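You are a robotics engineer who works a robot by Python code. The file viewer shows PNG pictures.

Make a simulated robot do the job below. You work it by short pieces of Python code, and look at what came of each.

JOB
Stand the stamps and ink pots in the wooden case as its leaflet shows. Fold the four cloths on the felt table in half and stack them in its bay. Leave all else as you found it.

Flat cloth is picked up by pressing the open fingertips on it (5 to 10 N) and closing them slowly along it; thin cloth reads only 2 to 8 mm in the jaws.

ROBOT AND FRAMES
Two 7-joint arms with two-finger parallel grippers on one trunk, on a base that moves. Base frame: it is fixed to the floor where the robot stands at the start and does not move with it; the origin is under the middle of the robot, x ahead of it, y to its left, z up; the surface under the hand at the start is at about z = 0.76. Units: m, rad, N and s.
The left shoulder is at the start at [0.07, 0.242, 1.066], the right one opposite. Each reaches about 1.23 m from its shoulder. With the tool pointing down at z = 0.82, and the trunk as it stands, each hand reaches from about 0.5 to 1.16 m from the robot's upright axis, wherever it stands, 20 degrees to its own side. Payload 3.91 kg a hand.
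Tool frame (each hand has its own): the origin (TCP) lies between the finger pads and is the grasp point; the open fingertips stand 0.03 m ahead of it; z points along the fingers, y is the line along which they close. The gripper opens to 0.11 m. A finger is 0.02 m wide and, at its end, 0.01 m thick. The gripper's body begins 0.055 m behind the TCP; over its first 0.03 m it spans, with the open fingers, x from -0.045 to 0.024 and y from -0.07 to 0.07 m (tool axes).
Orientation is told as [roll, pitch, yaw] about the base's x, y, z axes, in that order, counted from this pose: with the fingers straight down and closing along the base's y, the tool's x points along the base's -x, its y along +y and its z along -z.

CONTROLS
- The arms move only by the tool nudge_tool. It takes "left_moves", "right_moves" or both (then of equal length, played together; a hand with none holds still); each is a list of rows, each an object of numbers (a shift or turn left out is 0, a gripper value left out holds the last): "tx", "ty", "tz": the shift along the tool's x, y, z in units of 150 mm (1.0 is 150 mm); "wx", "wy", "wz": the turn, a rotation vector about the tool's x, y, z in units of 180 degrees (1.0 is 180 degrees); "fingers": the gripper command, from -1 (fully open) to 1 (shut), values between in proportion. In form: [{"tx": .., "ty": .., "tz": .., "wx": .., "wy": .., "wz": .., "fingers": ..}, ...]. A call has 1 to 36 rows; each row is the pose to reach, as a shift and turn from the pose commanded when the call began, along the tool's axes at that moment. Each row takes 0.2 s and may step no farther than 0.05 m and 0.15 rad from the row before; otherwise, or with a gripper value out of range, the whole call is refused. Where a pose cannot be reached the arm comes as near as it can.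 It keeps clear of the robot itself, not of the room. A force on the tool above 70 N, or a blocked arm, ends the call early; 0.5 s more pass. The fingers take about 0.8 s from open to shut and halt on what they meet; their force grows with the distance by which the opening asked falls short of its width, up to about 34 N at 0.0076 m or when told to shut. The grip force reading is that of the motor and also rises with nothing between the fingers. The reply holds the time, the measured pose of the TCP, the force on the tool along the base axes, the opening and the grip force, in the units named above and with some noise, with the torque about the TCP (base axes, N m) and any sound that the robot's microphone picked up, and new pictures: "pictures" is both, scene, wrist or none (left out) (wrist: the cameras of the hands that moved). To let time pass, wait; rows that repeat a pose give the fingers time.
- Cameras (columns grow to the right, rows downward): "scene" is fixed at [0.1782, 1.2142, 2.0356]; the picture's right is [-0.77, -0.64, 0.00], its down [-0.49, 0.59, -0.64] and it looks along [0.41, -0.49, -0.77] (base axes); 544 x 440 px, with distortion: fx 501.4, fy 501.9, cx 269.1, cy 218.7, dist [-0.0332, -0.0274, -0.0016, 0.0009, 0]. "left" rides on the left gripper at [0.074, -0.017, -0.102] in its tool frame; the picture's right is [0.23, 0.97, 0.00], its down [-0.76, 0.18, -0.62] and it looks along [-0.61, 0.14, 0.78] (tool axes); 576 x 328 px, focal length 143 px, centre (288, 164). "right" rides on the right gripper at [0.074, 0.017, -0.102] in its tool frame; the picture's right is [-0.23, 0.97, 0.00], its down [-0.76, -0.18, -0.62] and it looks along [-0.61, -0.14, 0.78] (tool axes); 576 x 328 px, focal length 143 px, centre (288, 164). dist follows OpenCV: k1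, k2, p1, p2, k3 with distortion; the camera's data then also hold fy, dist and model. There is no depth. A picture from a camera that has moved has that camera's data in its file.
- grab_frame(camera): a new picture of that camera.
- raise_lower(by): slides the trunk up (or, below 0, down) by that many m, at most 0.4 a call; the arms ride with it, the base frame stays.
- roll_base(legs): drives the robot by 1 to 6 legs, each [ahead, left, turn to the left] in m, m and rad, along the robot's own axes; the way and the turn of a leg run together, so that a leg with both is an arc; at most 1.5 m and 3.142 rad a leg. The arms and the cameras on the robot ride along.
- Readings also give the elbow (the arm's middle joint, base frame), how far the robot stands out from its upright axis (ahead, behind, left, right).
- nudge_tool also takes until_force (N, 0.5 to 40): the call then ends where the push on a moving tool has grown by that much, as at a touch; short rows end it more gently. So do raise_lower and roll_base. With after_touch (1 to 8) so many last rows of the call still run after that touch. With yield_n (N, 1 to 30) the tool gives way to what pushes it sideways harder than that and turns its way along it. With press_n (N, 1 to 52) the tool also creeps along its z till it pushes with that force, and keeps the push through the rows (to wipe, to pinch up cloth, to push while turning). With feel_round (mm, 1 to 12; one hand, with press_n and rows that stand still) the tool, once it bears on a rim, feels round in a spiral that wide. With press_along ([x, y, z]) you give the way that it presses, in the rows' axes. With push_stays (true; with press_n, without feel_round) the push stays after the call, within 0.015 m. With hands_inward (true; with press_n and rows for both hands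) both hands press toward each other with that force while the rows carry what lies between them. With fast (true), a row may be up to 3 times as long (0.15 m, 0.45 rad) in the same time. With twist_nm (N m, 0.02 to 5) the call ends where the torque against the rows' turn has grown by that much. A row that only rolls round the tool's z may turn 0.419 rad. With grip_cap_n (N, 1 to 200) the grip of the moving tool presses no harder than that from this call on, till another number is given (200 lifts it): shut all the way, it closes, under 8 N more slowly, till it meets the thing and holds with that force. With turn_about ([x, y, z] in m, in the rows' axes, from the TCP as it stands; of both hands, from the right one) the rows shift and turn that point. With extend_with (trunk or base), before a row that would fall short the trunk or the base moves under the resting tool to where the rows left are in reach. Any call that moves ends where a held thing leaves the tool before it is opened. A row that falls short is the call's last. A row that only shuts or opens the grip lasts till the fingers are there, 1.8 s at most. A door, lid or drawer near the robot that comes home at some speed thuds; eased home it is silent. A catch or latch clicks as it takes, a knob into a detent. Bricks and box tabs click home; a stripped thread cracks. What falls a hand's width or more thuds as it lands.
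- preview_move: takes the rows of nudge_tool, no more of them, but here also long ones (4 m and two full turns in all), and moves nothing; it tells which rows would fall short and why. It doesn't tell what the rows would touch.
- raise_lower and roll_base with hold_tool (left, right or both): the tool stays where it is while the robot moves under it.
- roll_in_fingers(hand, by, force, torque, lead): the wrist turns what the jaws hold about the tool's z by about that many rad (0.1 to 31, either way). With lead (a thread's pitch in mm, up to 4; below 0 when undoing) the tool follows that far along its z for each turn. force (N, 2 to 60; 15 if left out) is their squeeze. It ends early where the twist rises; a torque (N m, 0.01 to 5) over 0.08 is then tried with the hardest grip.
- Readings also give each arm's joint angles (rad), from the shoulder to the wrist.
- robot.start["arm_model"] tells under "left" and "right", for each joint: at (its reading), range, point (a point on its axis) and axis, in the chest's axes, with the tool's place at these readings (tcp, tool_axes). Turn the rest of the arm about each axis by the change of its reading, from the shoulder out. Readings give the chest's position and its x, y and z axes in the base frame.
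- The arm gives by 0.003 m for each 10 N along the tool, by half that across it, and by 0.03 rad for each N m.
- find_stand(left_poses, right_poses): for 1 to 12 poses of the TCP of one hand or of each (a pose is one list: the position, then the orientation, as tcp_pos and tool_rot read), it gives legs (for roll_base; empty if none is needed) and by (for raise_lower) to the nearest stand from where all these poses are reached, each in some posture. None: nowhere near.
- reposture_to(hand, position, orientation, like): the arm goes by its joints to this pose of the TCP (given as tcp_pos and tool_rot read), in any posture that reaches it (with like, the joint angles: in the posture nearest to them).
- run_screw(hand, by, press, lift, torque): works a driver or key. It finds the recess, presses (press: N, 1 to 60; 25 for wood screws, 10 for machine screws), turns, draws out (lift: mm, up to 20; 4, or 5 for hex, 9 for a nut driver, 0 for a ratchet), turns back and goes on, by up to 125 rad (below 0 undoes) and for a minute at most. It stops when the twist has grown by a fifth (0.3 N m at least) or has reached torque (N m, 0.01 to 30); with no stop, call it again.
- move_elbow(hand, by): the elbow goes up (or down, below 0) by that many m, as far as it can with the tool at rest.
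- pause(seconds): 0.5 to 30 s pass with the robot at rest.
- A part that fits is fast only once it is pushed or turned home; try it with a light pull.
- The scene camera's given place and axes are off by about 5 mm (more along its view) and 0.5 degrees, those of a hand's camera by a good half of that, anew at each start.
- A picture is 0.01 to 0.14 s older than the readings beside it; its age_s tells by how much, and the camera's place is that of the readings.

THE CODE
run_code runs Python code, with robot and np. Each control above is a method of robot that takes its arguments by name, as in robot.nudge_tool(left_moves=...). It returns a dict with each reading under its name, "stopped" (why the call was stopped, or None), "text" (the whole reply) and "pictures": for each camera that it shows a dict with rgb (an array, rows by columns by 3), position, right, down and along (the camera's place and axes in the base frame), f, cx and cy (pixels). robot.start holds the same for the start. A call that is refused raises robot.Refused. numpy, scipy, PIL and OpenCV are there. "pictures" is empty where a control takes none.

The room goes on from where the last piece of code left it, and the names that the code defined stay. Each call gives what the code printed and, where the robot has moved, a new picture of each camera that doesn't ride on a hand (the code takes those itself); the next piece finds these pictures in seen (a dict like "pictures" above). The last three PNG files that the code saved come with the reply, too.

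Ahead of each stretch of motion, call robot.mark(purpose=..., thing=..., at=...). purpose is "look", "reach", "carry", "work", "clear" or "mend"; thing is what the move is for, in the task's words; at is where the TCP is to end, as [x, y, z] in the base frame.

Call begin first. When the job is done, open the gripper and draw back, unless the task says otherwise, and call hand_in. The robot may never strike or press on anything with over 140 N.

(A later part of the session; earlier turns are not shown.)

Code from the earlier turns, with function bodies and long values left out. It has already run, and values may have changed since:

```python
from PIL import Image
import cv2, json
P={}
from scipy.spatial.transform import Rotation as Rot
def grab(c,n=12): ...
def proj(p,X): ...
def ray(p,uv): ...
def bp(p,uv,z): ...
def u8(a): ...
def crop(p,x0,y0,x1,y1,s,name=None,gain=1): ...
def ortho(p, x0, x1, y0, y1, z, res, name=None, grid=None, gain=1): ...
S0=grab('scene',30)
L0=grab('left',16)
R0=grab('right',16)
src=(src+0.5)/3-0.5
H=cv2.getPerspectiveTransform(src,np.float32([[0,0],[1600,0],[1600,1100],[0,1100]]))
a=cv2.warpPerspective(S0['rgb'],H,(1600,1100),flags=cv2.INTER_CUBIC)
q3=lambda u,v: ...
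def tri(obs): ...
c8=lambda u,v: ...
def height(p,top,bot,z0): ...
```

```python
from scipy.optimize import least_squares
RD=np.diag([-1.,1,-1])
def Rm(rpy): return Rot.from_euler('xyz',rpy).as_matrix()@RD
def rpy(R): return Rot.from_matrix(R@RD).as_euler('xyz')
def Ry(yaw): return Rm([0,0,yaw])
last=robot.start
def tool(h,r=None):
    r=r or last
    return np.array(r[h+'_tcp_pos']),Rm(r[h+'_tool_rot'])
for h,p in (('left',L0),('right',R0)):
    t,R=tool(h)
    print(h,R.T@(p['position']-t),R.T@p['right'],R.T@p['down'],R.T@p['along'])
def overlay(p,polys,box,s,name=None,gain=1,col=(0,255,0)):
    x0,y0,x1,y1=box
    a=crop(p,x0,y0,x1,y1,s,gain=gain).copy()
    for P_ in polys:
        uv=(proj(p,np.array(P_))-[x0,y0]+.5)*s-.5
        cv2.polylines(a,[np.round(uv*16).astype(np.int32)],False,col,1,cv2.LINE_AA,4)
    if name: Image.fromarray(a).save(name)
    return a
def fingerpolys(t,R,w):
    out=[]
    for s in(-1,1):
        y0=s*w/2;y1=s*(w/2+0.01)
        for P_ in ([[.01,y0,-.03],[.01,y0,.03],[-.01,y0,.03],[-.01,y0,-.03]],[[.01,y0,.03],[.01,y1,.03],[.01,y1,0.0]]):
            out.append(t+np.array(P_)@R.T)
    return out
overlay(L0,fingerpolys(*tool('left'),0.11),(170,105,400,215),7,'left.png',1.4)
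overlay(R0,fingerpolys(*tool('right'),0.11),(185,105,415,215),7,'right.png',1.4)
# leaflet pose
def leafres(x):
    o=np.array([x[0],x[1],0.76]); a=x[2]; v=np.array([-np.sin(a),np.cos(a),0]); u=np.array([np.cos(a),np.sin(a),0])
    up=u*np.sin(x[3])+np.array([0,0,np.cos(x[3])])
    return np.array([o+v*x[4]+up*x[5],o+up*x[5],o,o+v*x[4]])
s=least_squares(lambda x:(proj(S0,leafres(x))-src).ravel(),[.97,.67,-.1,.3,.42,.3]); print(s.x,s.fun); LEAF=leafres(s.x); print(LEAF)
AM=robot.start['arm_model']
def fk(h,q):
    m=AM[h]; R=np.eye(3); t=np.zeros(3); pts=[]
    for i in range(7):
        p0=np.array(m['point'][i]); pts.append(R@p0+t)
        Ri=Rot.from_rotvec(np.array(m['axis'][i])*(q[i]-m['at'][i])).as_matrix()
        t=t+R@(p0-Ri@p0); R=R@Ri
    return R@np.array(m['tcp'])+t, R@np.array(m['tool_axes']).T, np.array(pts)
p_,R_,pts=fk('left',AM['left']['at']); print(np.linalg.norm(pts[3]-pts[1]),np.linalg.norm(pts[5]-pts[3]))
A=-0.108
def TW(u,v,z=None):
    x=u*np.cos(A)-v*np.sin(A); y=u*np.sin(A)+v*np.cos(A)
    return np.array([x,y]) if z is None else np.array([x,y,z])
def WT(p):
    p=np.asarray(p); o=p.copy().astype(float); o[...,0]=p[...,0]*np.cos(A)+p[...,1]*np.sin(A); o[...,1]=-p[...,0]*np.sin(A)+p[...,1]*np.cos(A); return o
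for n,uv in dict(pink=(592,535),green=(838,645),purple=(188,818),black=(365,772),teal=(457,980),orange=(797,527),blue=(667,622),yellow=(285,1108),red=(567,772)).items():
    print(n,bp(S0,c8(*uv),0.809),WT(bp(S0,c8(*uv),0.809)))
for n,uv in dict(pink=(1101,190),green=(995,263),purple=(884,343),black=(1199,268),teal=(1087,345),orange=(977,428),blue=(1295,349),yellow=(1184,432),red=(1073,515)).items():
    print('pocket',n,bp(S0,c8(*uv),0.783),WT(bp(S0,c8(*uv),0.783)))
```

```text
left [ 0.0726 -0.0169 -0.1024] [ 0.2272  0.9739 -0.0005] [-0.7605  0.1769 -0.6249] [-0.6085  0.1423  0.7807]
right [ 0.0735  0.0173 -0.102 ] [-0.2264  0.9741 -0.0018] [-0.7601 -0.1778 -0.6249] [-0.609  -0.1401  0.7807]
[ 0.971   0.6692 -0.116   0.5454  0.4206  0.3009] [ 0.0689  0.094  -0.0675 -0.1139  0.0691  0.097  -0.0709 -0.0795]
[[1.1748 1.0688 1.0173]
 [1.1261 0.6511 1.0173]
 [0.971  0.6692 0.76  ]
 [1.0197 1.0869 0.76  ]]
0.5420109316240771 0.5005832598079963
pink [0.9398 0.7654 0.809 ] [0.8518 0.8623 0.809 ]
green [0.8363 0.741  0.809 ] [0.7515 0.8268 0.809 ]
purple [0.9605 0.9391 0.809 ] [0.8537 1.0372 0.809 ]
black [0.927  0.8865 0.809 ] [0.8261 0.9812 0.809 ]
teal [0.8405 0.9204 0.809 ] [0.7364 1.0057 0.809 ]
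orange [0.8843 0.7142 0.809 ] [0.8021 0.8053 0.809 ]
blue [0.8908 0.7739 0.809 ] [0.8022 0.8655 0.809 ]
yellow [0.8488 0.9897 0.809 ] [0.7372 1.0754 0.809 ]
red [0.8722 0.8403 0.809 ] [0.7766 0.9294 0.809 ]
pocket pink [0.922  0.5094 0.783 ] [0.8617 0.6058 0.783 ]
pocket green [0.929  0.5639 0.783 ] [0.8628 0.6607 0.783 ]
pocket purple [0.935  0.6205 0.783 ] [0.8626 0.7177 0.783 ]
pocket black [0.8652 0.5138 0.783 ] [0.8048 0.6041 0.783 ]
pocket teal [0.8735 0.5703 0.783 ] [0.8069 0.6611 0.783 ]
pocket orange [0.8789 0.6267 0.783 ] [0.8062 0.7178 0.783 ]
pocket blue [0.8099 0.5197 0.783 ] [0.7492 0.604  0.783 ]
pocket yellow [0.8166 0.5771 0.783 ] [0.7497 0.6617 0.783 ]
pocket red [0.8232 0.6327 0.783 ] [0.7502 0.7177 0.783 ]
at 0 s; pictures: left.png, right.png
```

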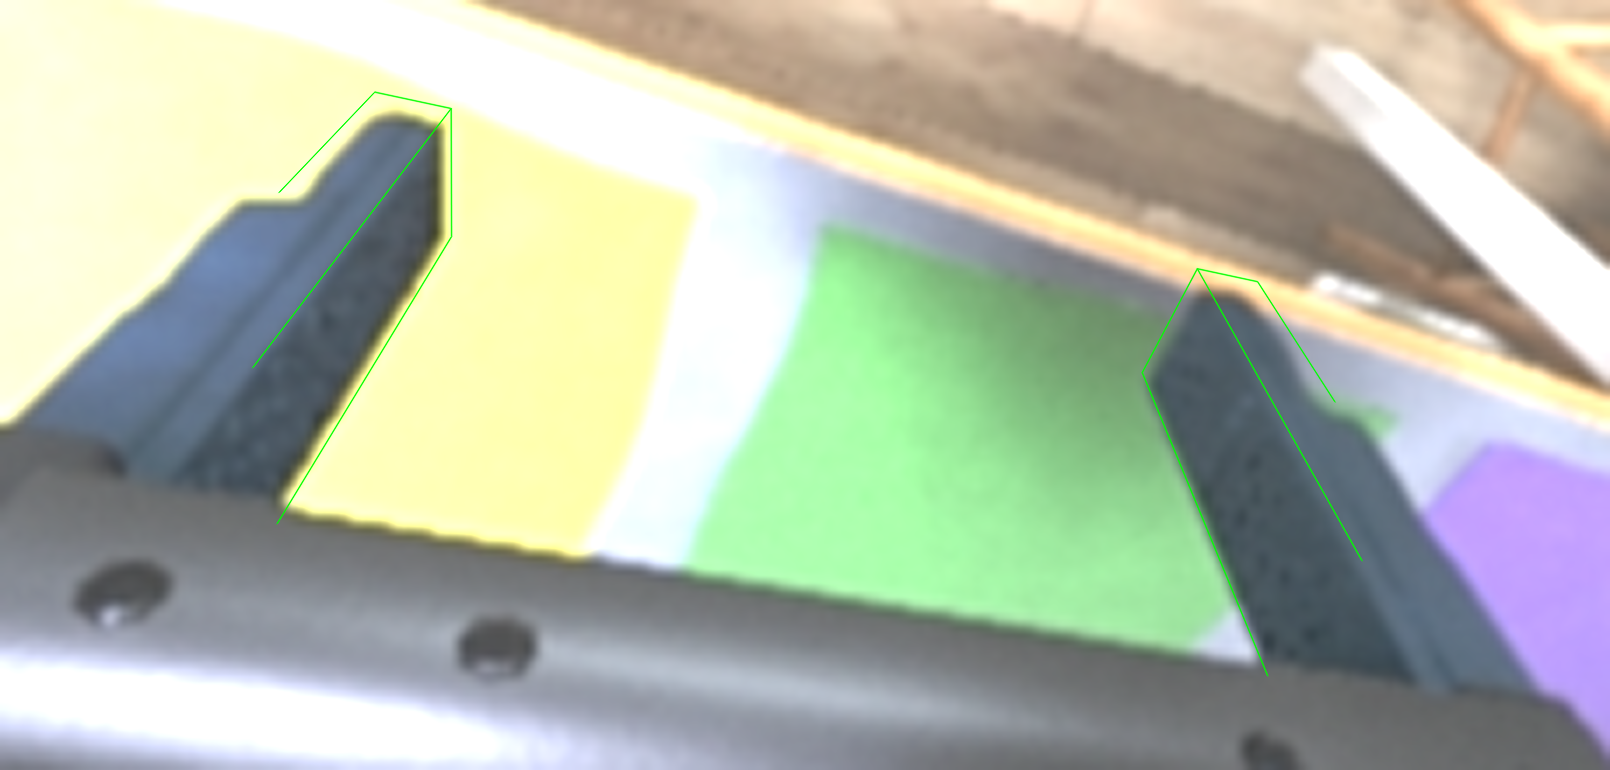

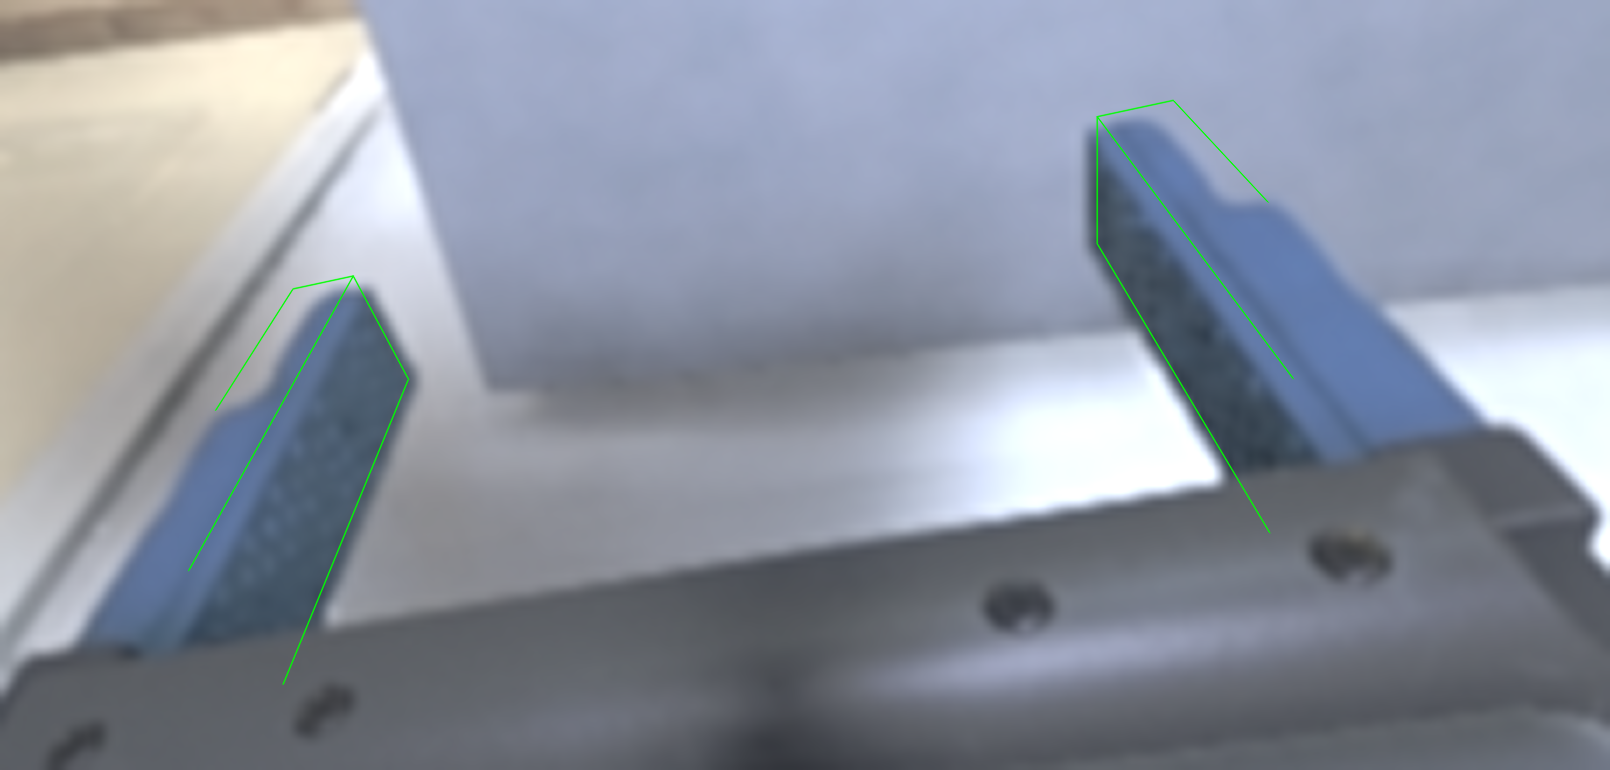

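```python
def show(r,hs=('left','right')):
    global last
    last=r
    print('t',r['t'],'stopped',r['stopped'])
    for h in hs:
        print(' ',h,'T',WT(np.array(r[h+'_tcp_pos'])),'rot',r[h+'_tool_rot'],'F',r[h+'_force'],'w',r[h+'_width'],'gf',r[h+'_finger_force'],'q',r[h+'_joint angles'])
def leg_to(goal,hd):
    x,y,h=last['robot x, y, heading']; d=np.array(goal)-[x,y]
    d=np.array([d[0]*np.cos(h)+d[1]*np.sin(h),-d[0]*np.sin(h)+d[1]*np.cos(h)]); th=hd-h
    if abs(th)<1e-4: return [d[0],d[1],0]
    M=np.array([[np.sin(th),-(1-np.cos(th))],[1-np.cos(th),np.sin(th)]])/th
    a,l=np.linalg.solve(M,d); return [float(a),float(l),float(th)]
leg=leg_to(TW(-0.02,0.39),A); print(leg)
robot.mark(purpose='reach',thing='pink ink pot',at=[0.49,0.89,0.976])
r=robot.roll_base(legs=[leg]); show(r); print(r['text'])
L1=grab('left',10); R1=grab('right',10)
crop(L1,0,0,576,328,3,'left.png'); crop(R1,0,0,576,328,3,'right.png');
```

```text
[-0.0006810007173992541, 0.3936115297193486, -0.108]
t 2.9 stopped None
  left T [0.3852 0.9408 0.9757] rot [-0.002, 0.003, -0.108] F [-0.1, 0.4, -0.2] w 0.1102 gf 0.3 q [-1.009, 1.318, 1.36, 2.381, 1.717, -1.897, 0.593]
  right T [0.8925 0.3953 1.0243] rot [-0.003, 0.002, -0.108] F [0.2, -0.4, 0.2] w 0.1102 gf 0.0 q [1.733, 0.332, -1.536, 1.267, 1.689, -1.696, 0.946]
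t: 2.9
left_tcp_pos: [0.4844, 0.8938, 0.9757]
left_tool_rot: [-0.002, 0.003, -0.108]
left_force: [-0.1, 0.4, -0.2]
left_moment: [-0.04, -0.02, 0.0]
left_width: 0.1102
left_finger_force: 0.3
left_joint angles: [-1.009, 1.318, 1.36, 2.381, 1.717, -1.897, 0.593]
left_elbow: [0.093, 1.165, 1.006]
right_tcp_pos: [0.9299, 0.2968, 1.0243]
right_tool_rot: [-0.003, 0.002, -0.108]
right_force: [0.2, -0.4, 0.2]
right_moment: [0.06, 0.02, 0.0]
right_width: 0.1102
right_finger_force: 0.0
right_joint angles: [1.733, 0.332, -1.536, 1.267, 1.689, -1.696, 0.946]
right_elbow: [0.562, -0.051, 1.153]
trunk travel left (down, up): [-0.511, 0.429]
robot x, y, heading: [0.0197, 0.3937, -0.111]
stands out: [0.97, 0.27, 0.87, 0.46]
chest position: [0.0293, 0.3983, 1.0656]
chest axes: [[0.9942, -0.1072, -0.0077], [0.1072, 0.9942, -0.0055], [0.0082, 0.0046, 1.0]]
at 3 s; pictures: scene, left.png, right.png
```

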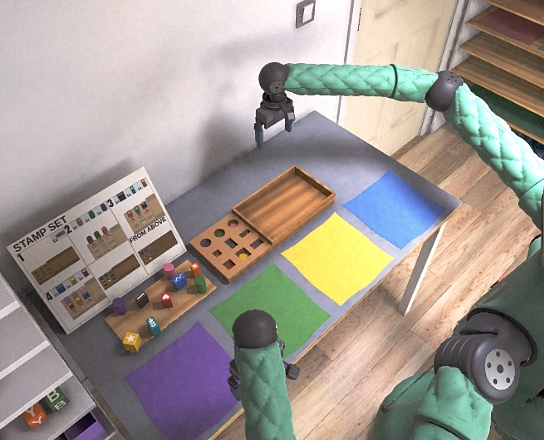

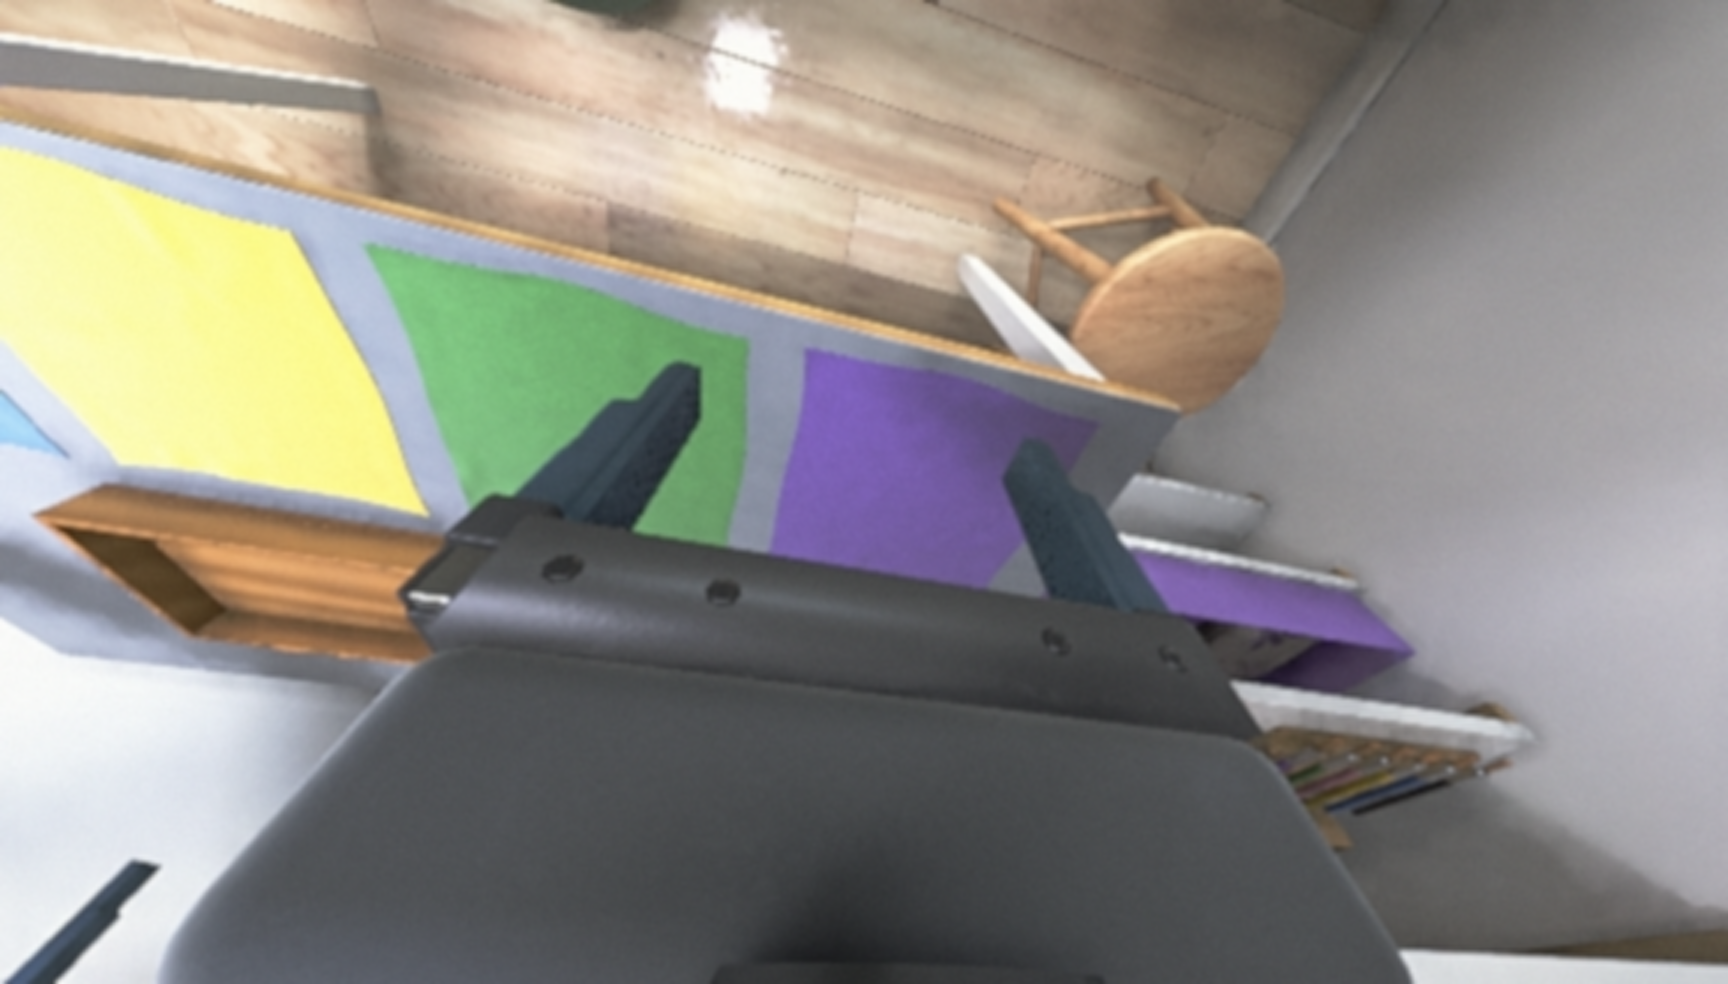

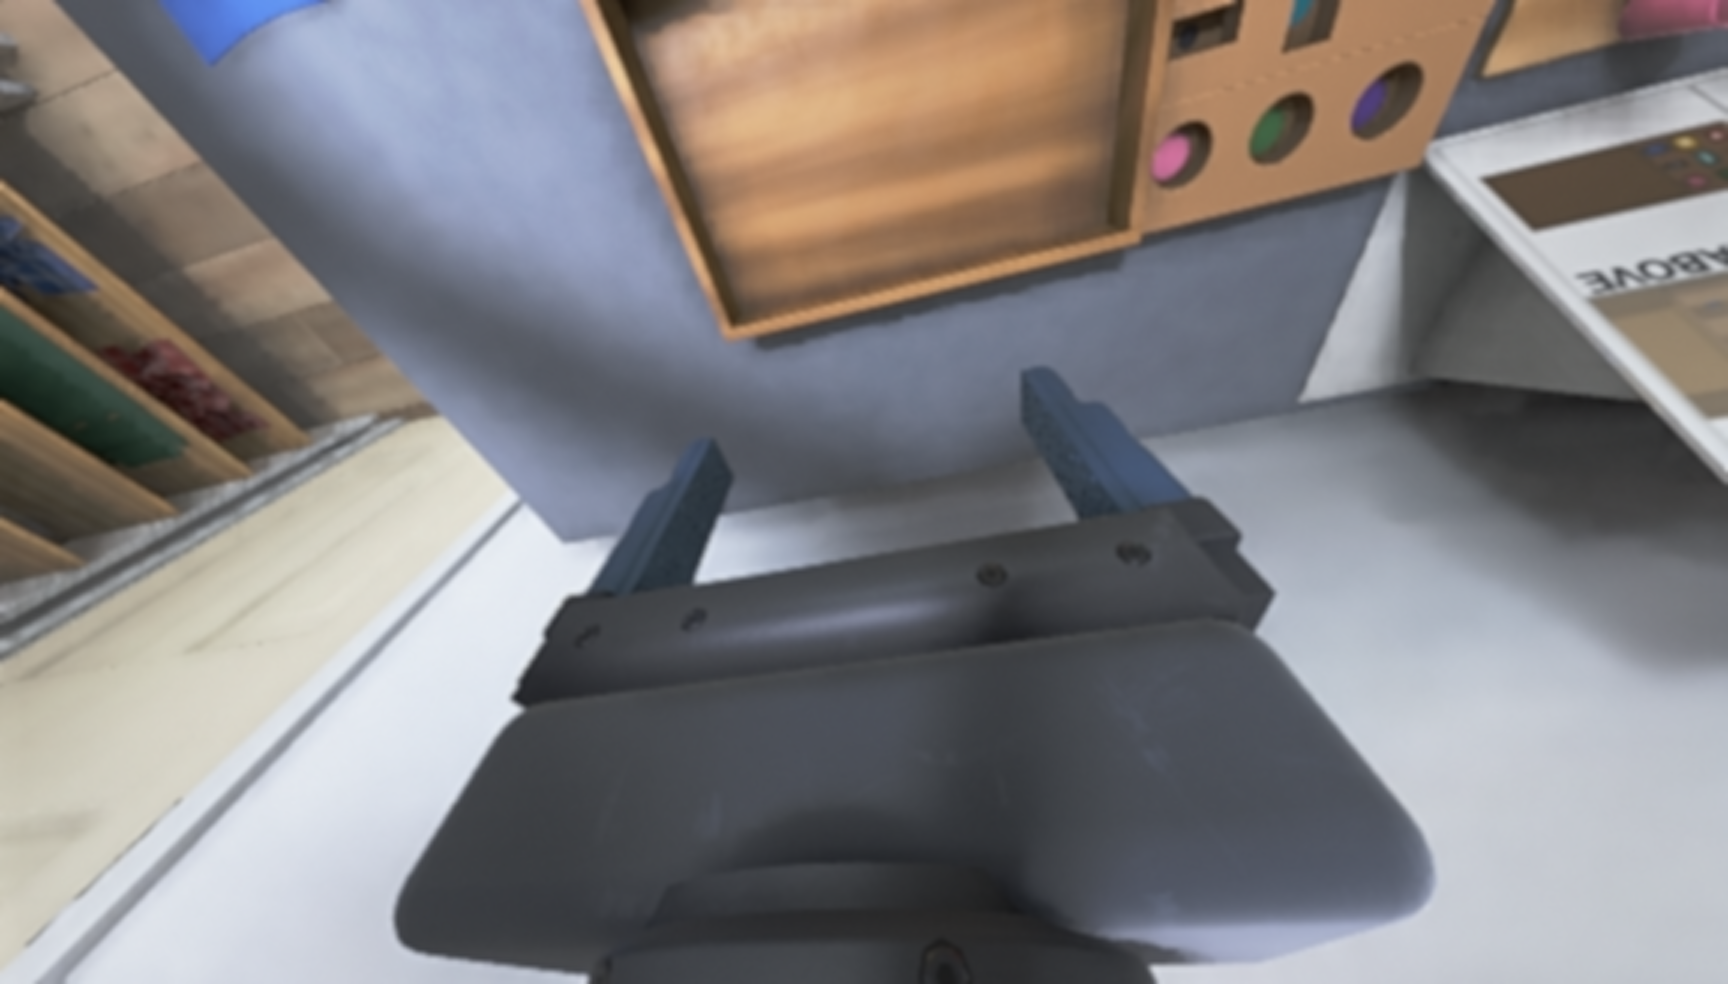

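```python
from scipy.spatial.transform import Slerp
S1=grab('scene',20)
CMD={h:[np.array(last[h+'_tcp_pos']),Rm([0,0.002,-0.108])] for h in('left','right')}
def gv(w): return float(np.clip(1-2*w/0.11,-1,1))
def RT(yaw=0,pitch=0,roll=0): return Rot.from_euler('z',A).as_matrix()@Rm([roll,pitch,yaw])
def curve(pts,rad):
    pts=[np.array(p,float) for p in pts]; out=[pts[0]]; par=[0.]
    for i in range(1,len(pts)-1):
        a,b,c=pts[i-1],pts[i],pts[i+1]; la,lc=np.linalg.norm(b-a),np.linalg.norm(c-b)
        rr=rad[i-1] if hasattr(rad,'__len__') else rad
        fa=min(rr/max(la,1e-9),0.5 if i>1 else 0.8); fc=min(rr/max(lc,1e-9),0.5 if i<len(pts)-2 else 0.8)
        p0=b+(a-b)*fa; p2=b+(c-b)*fc
        for s in np.linspace(0,1,12):
            out.append((1-s)**2*p0+2*s*(1-s)*b+s*s*p2); par.append(i+(1-s)**2*(-fa)+s*s*fc)
    out.append(pts[-1]); par.append(len(pts)-1.)
    return np.array(out),np.array(par)
def plan(h,wps,rad=0.03,v=0.04,wv=0.12,n=None,ramp=(1.5,2.0)):
    # wps: list of (pos,R or None,width or None); gives poses per row
    P_=[CMD[h][0]]; Rs=[CMD[h][1]]; Ws=[WID[h]]
    for p,R,w in wps:
        P_.append(np.array(p,float)); Rs.append(Rs[-1] if R is None else R); Ws.append(Ws[-1] if w is None else w)
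    c,par=curve(P_,rad)
    k=np.linspace(0,len(c)-1,40*len(c)); c=np.stack([np.interp(k,np.arange(len(c)),c[:,i]) for i in range(3)],1); par=np.interp(k,np.arange(len(par)),par)
    rots=Slerp(np.arange(len(Rs)),Rot.from_matrix(Rs))(np.clip(par,0,len(Rs)-1))
    dp=np.linalg.norm(np.diff(c,axis=0),axis=1); dr=(rots[:-1].inv()*rots[1:]).magnitude()
    s=np.r_[0,np.cumsum(np.maximum(np.maximum(dp/v,dr/wv),1e-9))]
    N=n or max(2,int(np.ceil(s[-1]+(ramp[0]+ramp[1])/2)))
    tt=np.linspace(0,N,2001); vel=np.minimum(1,np.minimum(tt/max(ramp[0],1e-6),(N-tt)/max(ramp[1],1e-6))); cum=np.cumsum(vel); cum=cum/cum[-1]*s[-1]
    out=[]
    for i in range(1,N+1):
        j=min(np.searchsorted(s,np.interp(i,tt,cum)),len(s)-1) if i<N else len(s)-1
        out.append((c[j],rots[j].as_matrix(),float(np.interp(par[j],np.arange(len(Ws)),Ws))))
    return out
def torows(h,poses):
    p0,R0_=CMD[h]; rows=[]
    for p,R,w in poses:
        t=R0_.T@(p-p0)/0.15; rv=Rot.from_matrix(R0_.T@R).as_rotvec()/np.pi
        d=dict(tx=float(t[0]),ty=float(t[1]),tz=float(t[2]),wx=float(rv[0]),wy=float(rv[1]),wz=float(rv[2]))
        if w is not None and (abs(w-WID[h])>1e-6 or any('fingers' in x for x in rows)): d['fingers']=gv(w)
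        rows.append(d)
    return rows
WID={'left':0.11,'right':0.11}
def run(P_,check=True,**kw):
    a={h+'_moves':torows(h,ps) for h,ps in P_.items()}
    if check:
        pv=robot.preview_move(**a)
        if check=='only': print(pv['text']); return pv
        global PV; PV=pv
        if 'short' in pv['text'] and 'no row' not in pv['text'].lower(): print('PREVIEW',pv['text']); raise RuntimeError('preview')
    r=robot.nudge_tool(**a,**kw); show(r,list(P_))
    for h,ps in P_.items():
        if ps[-1][2] is not None: WID[h]=ps[-1][2]
        if r['stopped'] or 'press_n' in kw: CMD[h]=[np.array(r[h+'_tcp_pos']),ps[-1][1]]
        else:
            CMD[h]=[ps[-1][0].copy(),ps[-1][1]]
            t,R=tool(h); print('   err mm',1000*WT(t-ps[-1][0]),'rot',Rot.from_matrix(R@ps[-1][1].T).as_rotvec())
    ex=[l for l in r['text'].split('\n') if not l.startswith(('left_','right_','t:','trunk','robot x','stands','chest'))]
    if ex: print('  ',ex)
    return r
def mark(purpose,thing,at): robot.mark(purpose=purpose,thing=thing,at=[float(x) for x in at])
ps=plan('left',[(TW(0.795,0.875,0.895),RT(0),0.052)])
print(len(ps)); pv=run({'left':ps},check='only'); print({k:v for k,v in pv.items() if k!='text'})
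```

```text
13
every row is in reach
{'stopped': None, 'every row is in reach': '', 'pictures': {}}
at 3 s; pictures: scene
```

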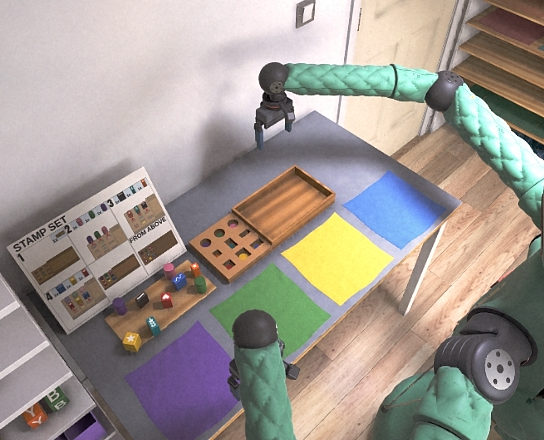

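```python
def run(P_,check=True,**kw):
    a={h+'_moves':torows(h,ps) for h,ps in P_.items()}
    if check:
        pv=robot.preview_move(**a)
        if check=='only': print(pv['text']); return pv
        if 'every row is in reach' not in pv['text']: print('PREVIEW',pv['text']); raise RuntimeError('preview')
    r=robot.nudge_tool(**a,**kw); show(r,list(P_))
    for h,ps in P_.items():
        if ps[-1][2] is not None: WID[h]=ps[-1][2]
        if r['stopped'] or 'press_n' in kw: CMD[h]=[np.array(r[h+'_tcp_pos']),ps[-1][1]]
        else:
            CMD[h]=[ps[-1][0].copy(),ps[-1][1]]
            t,R=tool(h); print('   err mm',1000*WT(t-ps[-1][0]),'rot',Rot.from_matrix(R@ps[-1][1].T).as_rotvec())
    ex=[l for l in r['text'].split('\n') if not l.startswith(('left_','right_','t:','trunk','robot x','stands','chest'))]
    if ex: print('  ',ex)
    return r
def grabh(h,n=16):
    fr=[robot.grab_frame(camera=h)['pictures'][h] for _ in range(n)]
    p=dict(fr[-1]); p['rgb']=np.mean([f['rgb'].astype(np.float32) for f in fr[2:]],0)
    for k in('position','right','down','along'): p[k]=np.mean([f[k] for f in fr[2:]],0)
    p['spread']=np.std([f['position'] for f in fr[2:]],0); p['w']=last[h+'_width']; p['h']=h
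    return p
mark('reach','pink ink pot',TW(0.852,0.862,0.82))
r=run({'left':ps})
L2=grabh('left'); print(L2['spread'])
def view(p,name,box=(0,0,576,230),s=3,gain=1):
    a=crop(p,*box,s,gain=gain); Image.fromarray(a[::-1,::-1]).save(name)
crop(L2,0,0,576,328,3,'left.png');
def orthoT(p,u0,u1,v0,v1,z,res,name=None,grid=None,gain=1,polys=None):
    us=np.arange(u1,u0,-res); vs=np.arange(v1,v0,-res)
    U,V=np.meshgrid(us,vs,indexing='ij')
    W=np.stack([U*np.cos(A)-V*np.sin(A),U*np.sin(A)+V*np.cos(A),np.full_like(U,z)],-1)
    uv=proj(p,W).astype(np.float32); uv[((W-p['position'])@p['along'])<0.005]=-10
    a=u8(gain*cv2.remap(p['rgb'].astype(np.float32),uv[...,0],uv[...,1],cv2.INTER_CUBIC))
    if grid:
        b=a.copy()
        gu=np.arange(np.ceil(u0/grid)*grid,u1,grid); gvv=np.arange(np.ceil(v0/grid)*grid,v1,grid)
        for x in gu: r_=int(round((u1-x)/res)); cv2.line(b,(0,r_),(a.shape[1],r_),(255,255,255),1)
        for y in gvv: c=int(round((v1-y)/res)); cv2.line(b,(c,0),(c,a.shape[0]),(255,255,255),1)
        a=cv2.addWeighted(a,0.75,b,0.25,0)
        for x in gu: cv2.putText(a,'%.2f'%x,(2,int((u1-x)/res)-2),0,0.42,(255,255,0),1)
        for y in gvv: cv2.putText(a,'%.2f'%y,(int((v1-y)/res)+2,12),0,0.42,(255,255,0),1)
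    for P_ in polys or []:
        P_=np.array(P_); xy=np.c_[(v1-P_[:,1])/res,(u1-P_[:,0])/res]
        cv2.polylines(a,[np.round(xy*16).astype(np.int32)],True,(0,255,0),1,cv2.LINE_AA,4)
    if name: Image.fromarray(a).save(name)
    return a
orthoT(L2,0.70,0.90,0.76,1.12,0.809,0.00022,'top.png',0.02)
orthoT(L2,0.70,0.92,0.54,0.78,0.783,0.00022,'case.png',0.02);
```

```text
t 6.7 stopped None
  left T [0.7937 0.8744 0.8972] rot [-0.004, 0.0, -0.107] F [-0.7, 0.1, 0.0] w 0.0526 gf 0.1 q [-0.925, 2.22, 0.684, 1.618, 1.944, -1.222, 0.464]
   err mm [-1.3323 -0.5556  2.2   ] rot [-0.004   0.0004  0.001 ]
   ["left joints allow a turn about the tool's z of: [3.491, -2.793]"]
[0. 0. 0.]
at 7 s; pictures: scene, left.png, top.png, case.png
```

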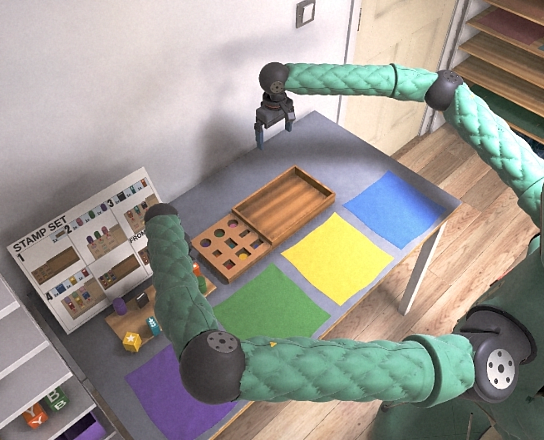

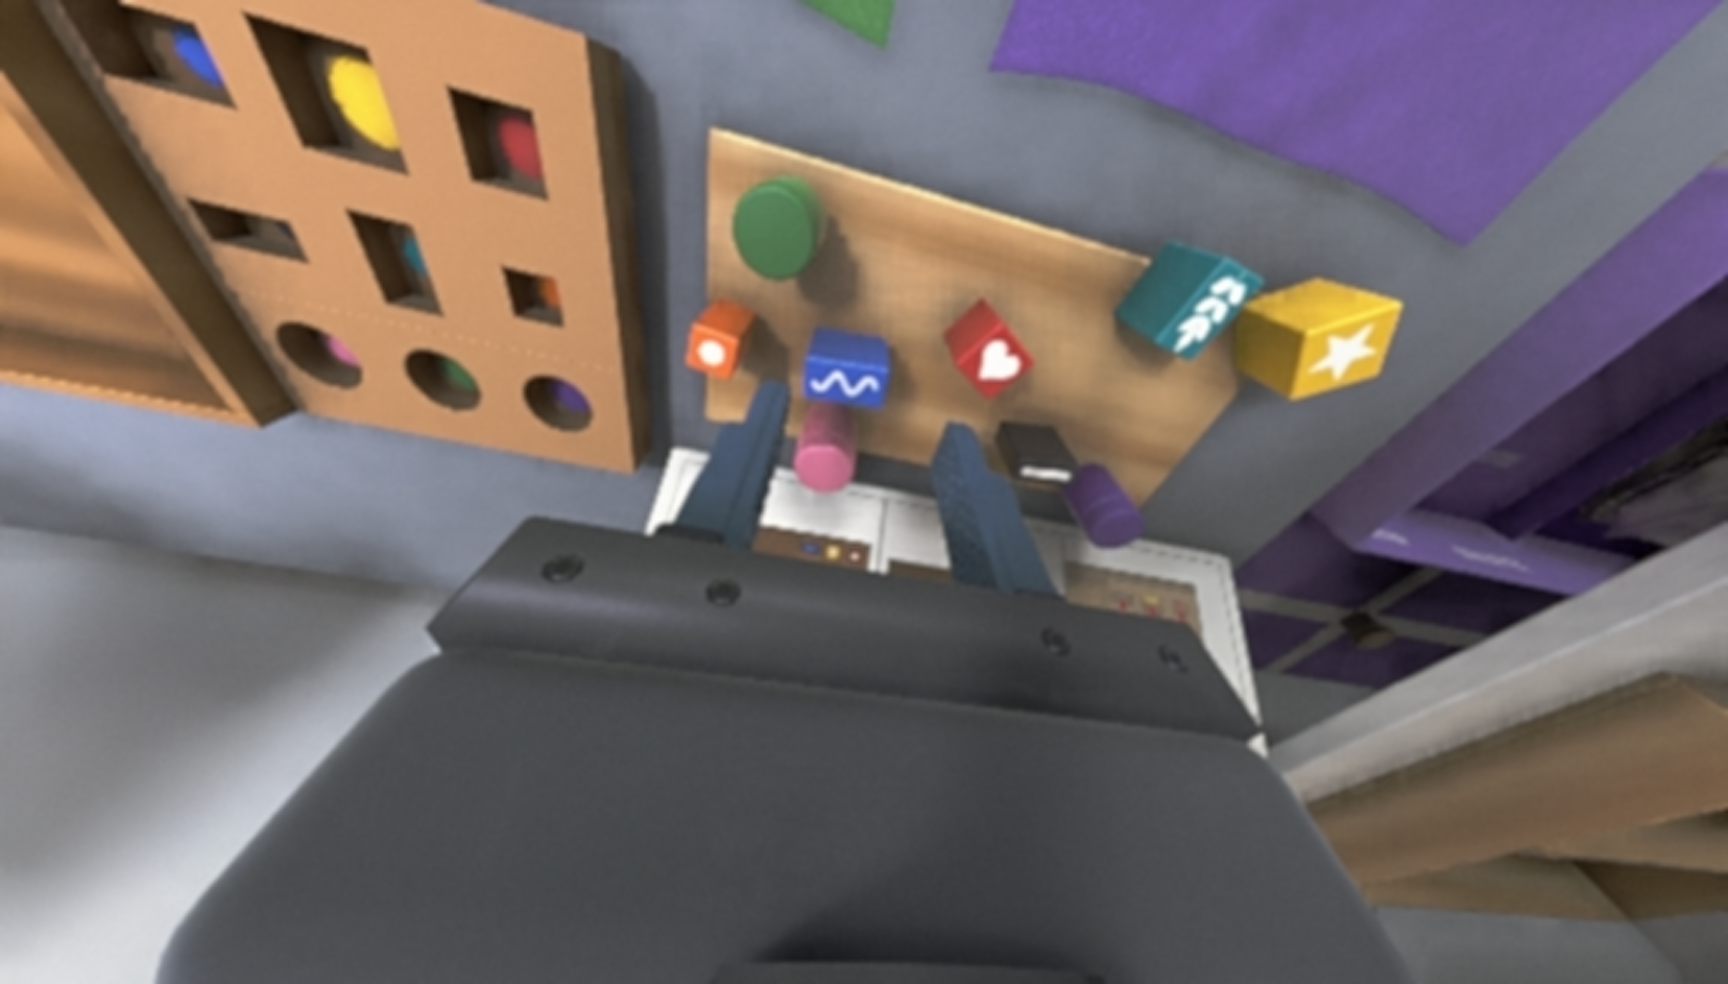

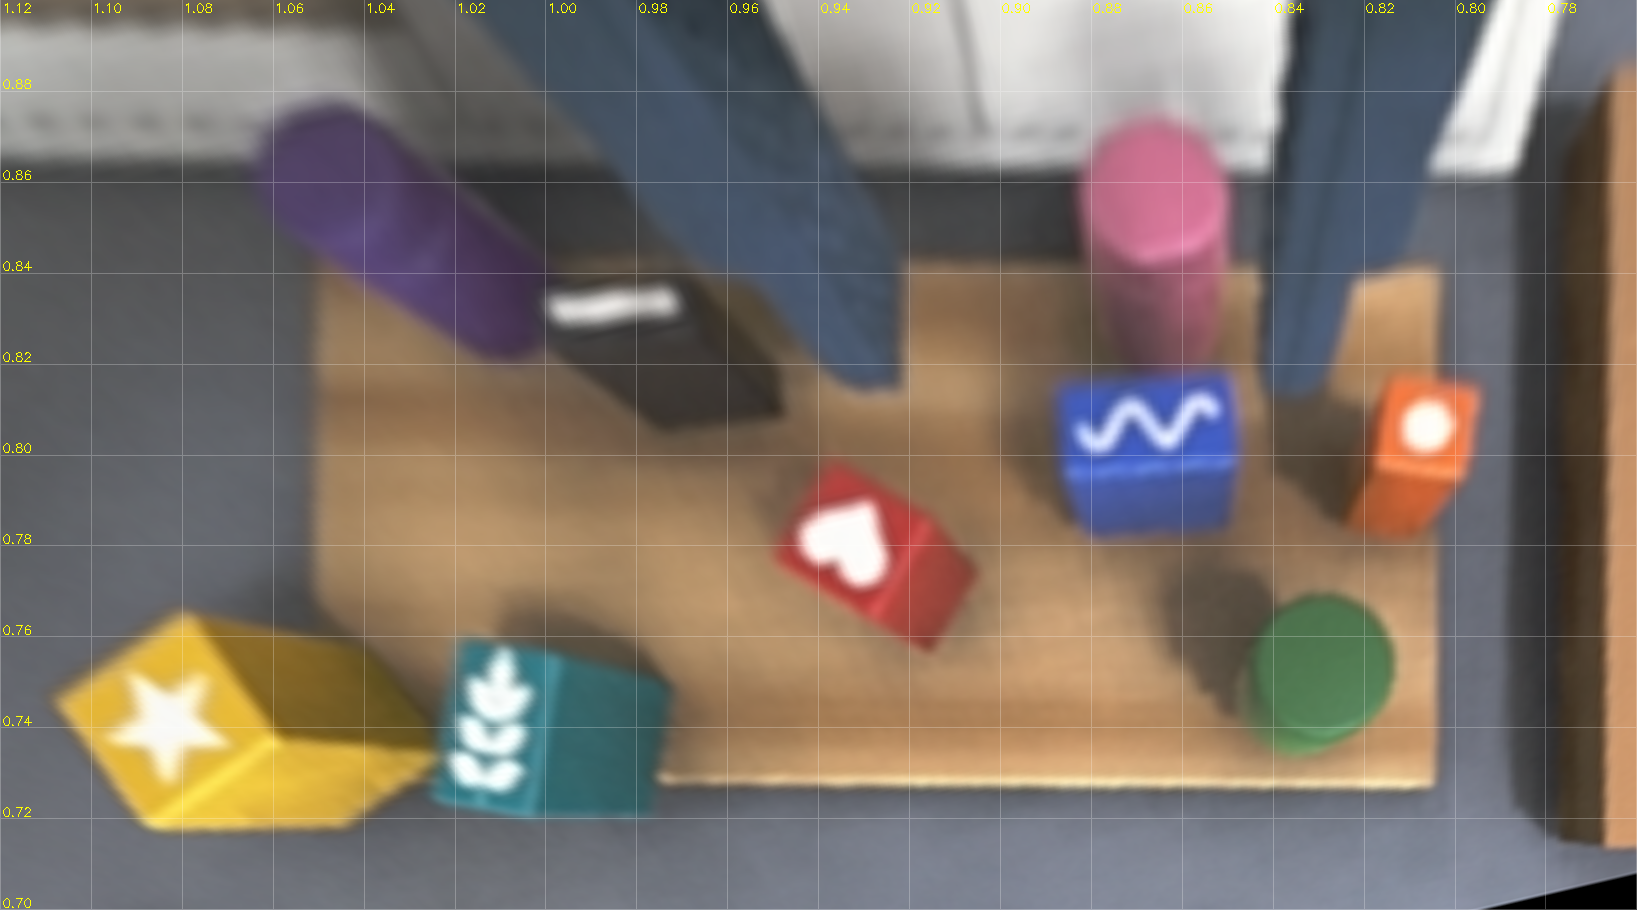

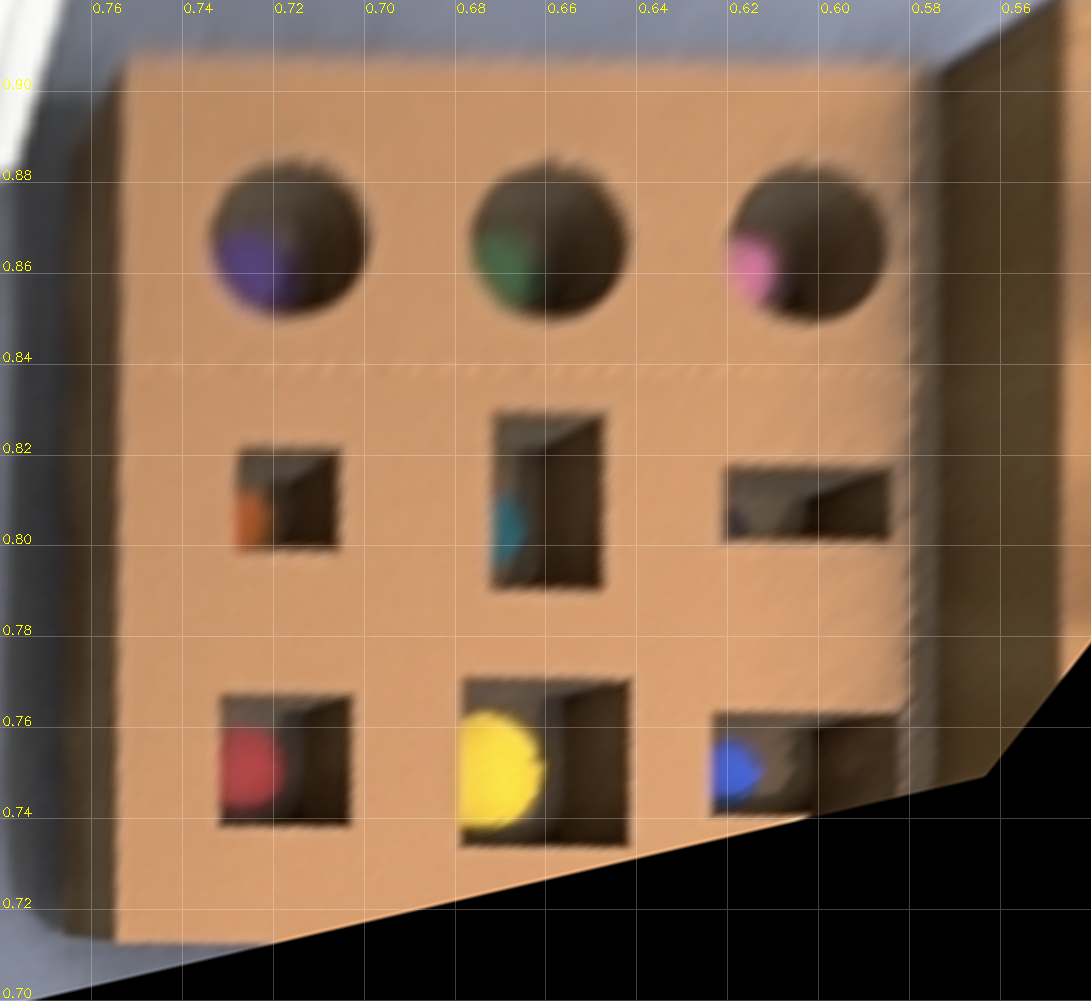

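```python
mark('reach','pink ink pot',TW(0.855,0.865,0.82))
r=run({'left':plan('left',[(TW(0.855,0.865,0.885),None,None),(TW(0.855,0.865,0.860),None,None)],v=0.03)})
L3=grabh('left')
crop(L3,0,0,576,328,3,'left.png');
orthoT(L3,0.76,0.90,0.76,1.12,0.809,0.00022,'top.png',0.02)
def leafview(p,name,box=(0,0,1,1),W=1600,gain=1):
    a,b=np.meshgrid(np.linspace(box[0],box[2],W),np.linspace(box[1],box[3],int(W*(box[3]-box[1])*0.301/((box[2]-box[0])*0.42))))
    X=LEAF[0]+a[...,None]*(LEAF[1]-LEAF[0])+b[...,None]*(LEAF[3]-LEAF[0])
    uv=proj(p,X).astype(np.float32); uv[((X-p['position'])@p['along'])<0.005]=-10
    im=u8(gain*cv2.remap(p['rgb'].astype(np.float32),uv[...,0],uv[...,1],cv2.INTER_CUBIC)); 
    if name: Image.fromarray(im).save(name)
    return im
leafview(L3,'leaf.png',(0,0.5,1,1));
```

```text
t 8.0 stopped None
  left T [0.854  0.8642 0.8618] rot [-0.004, 0.002, -0.107] F [0.1, -0.1, 0.2] w 0.0526 gf 0.1 q [-1.047, 2.323, 0.716, 1.457, 1.997, -1.18, 0.403]
   err mm [-0.9754 -0.8095  1.8   ] rot [-0.0038  0.0024  0.001 ]
   ["left joints allow a turn about the tool's z of: [3.316, -2.793]"]
at 8 s; pictures: scene, left.png, top.png, leaf.png
```

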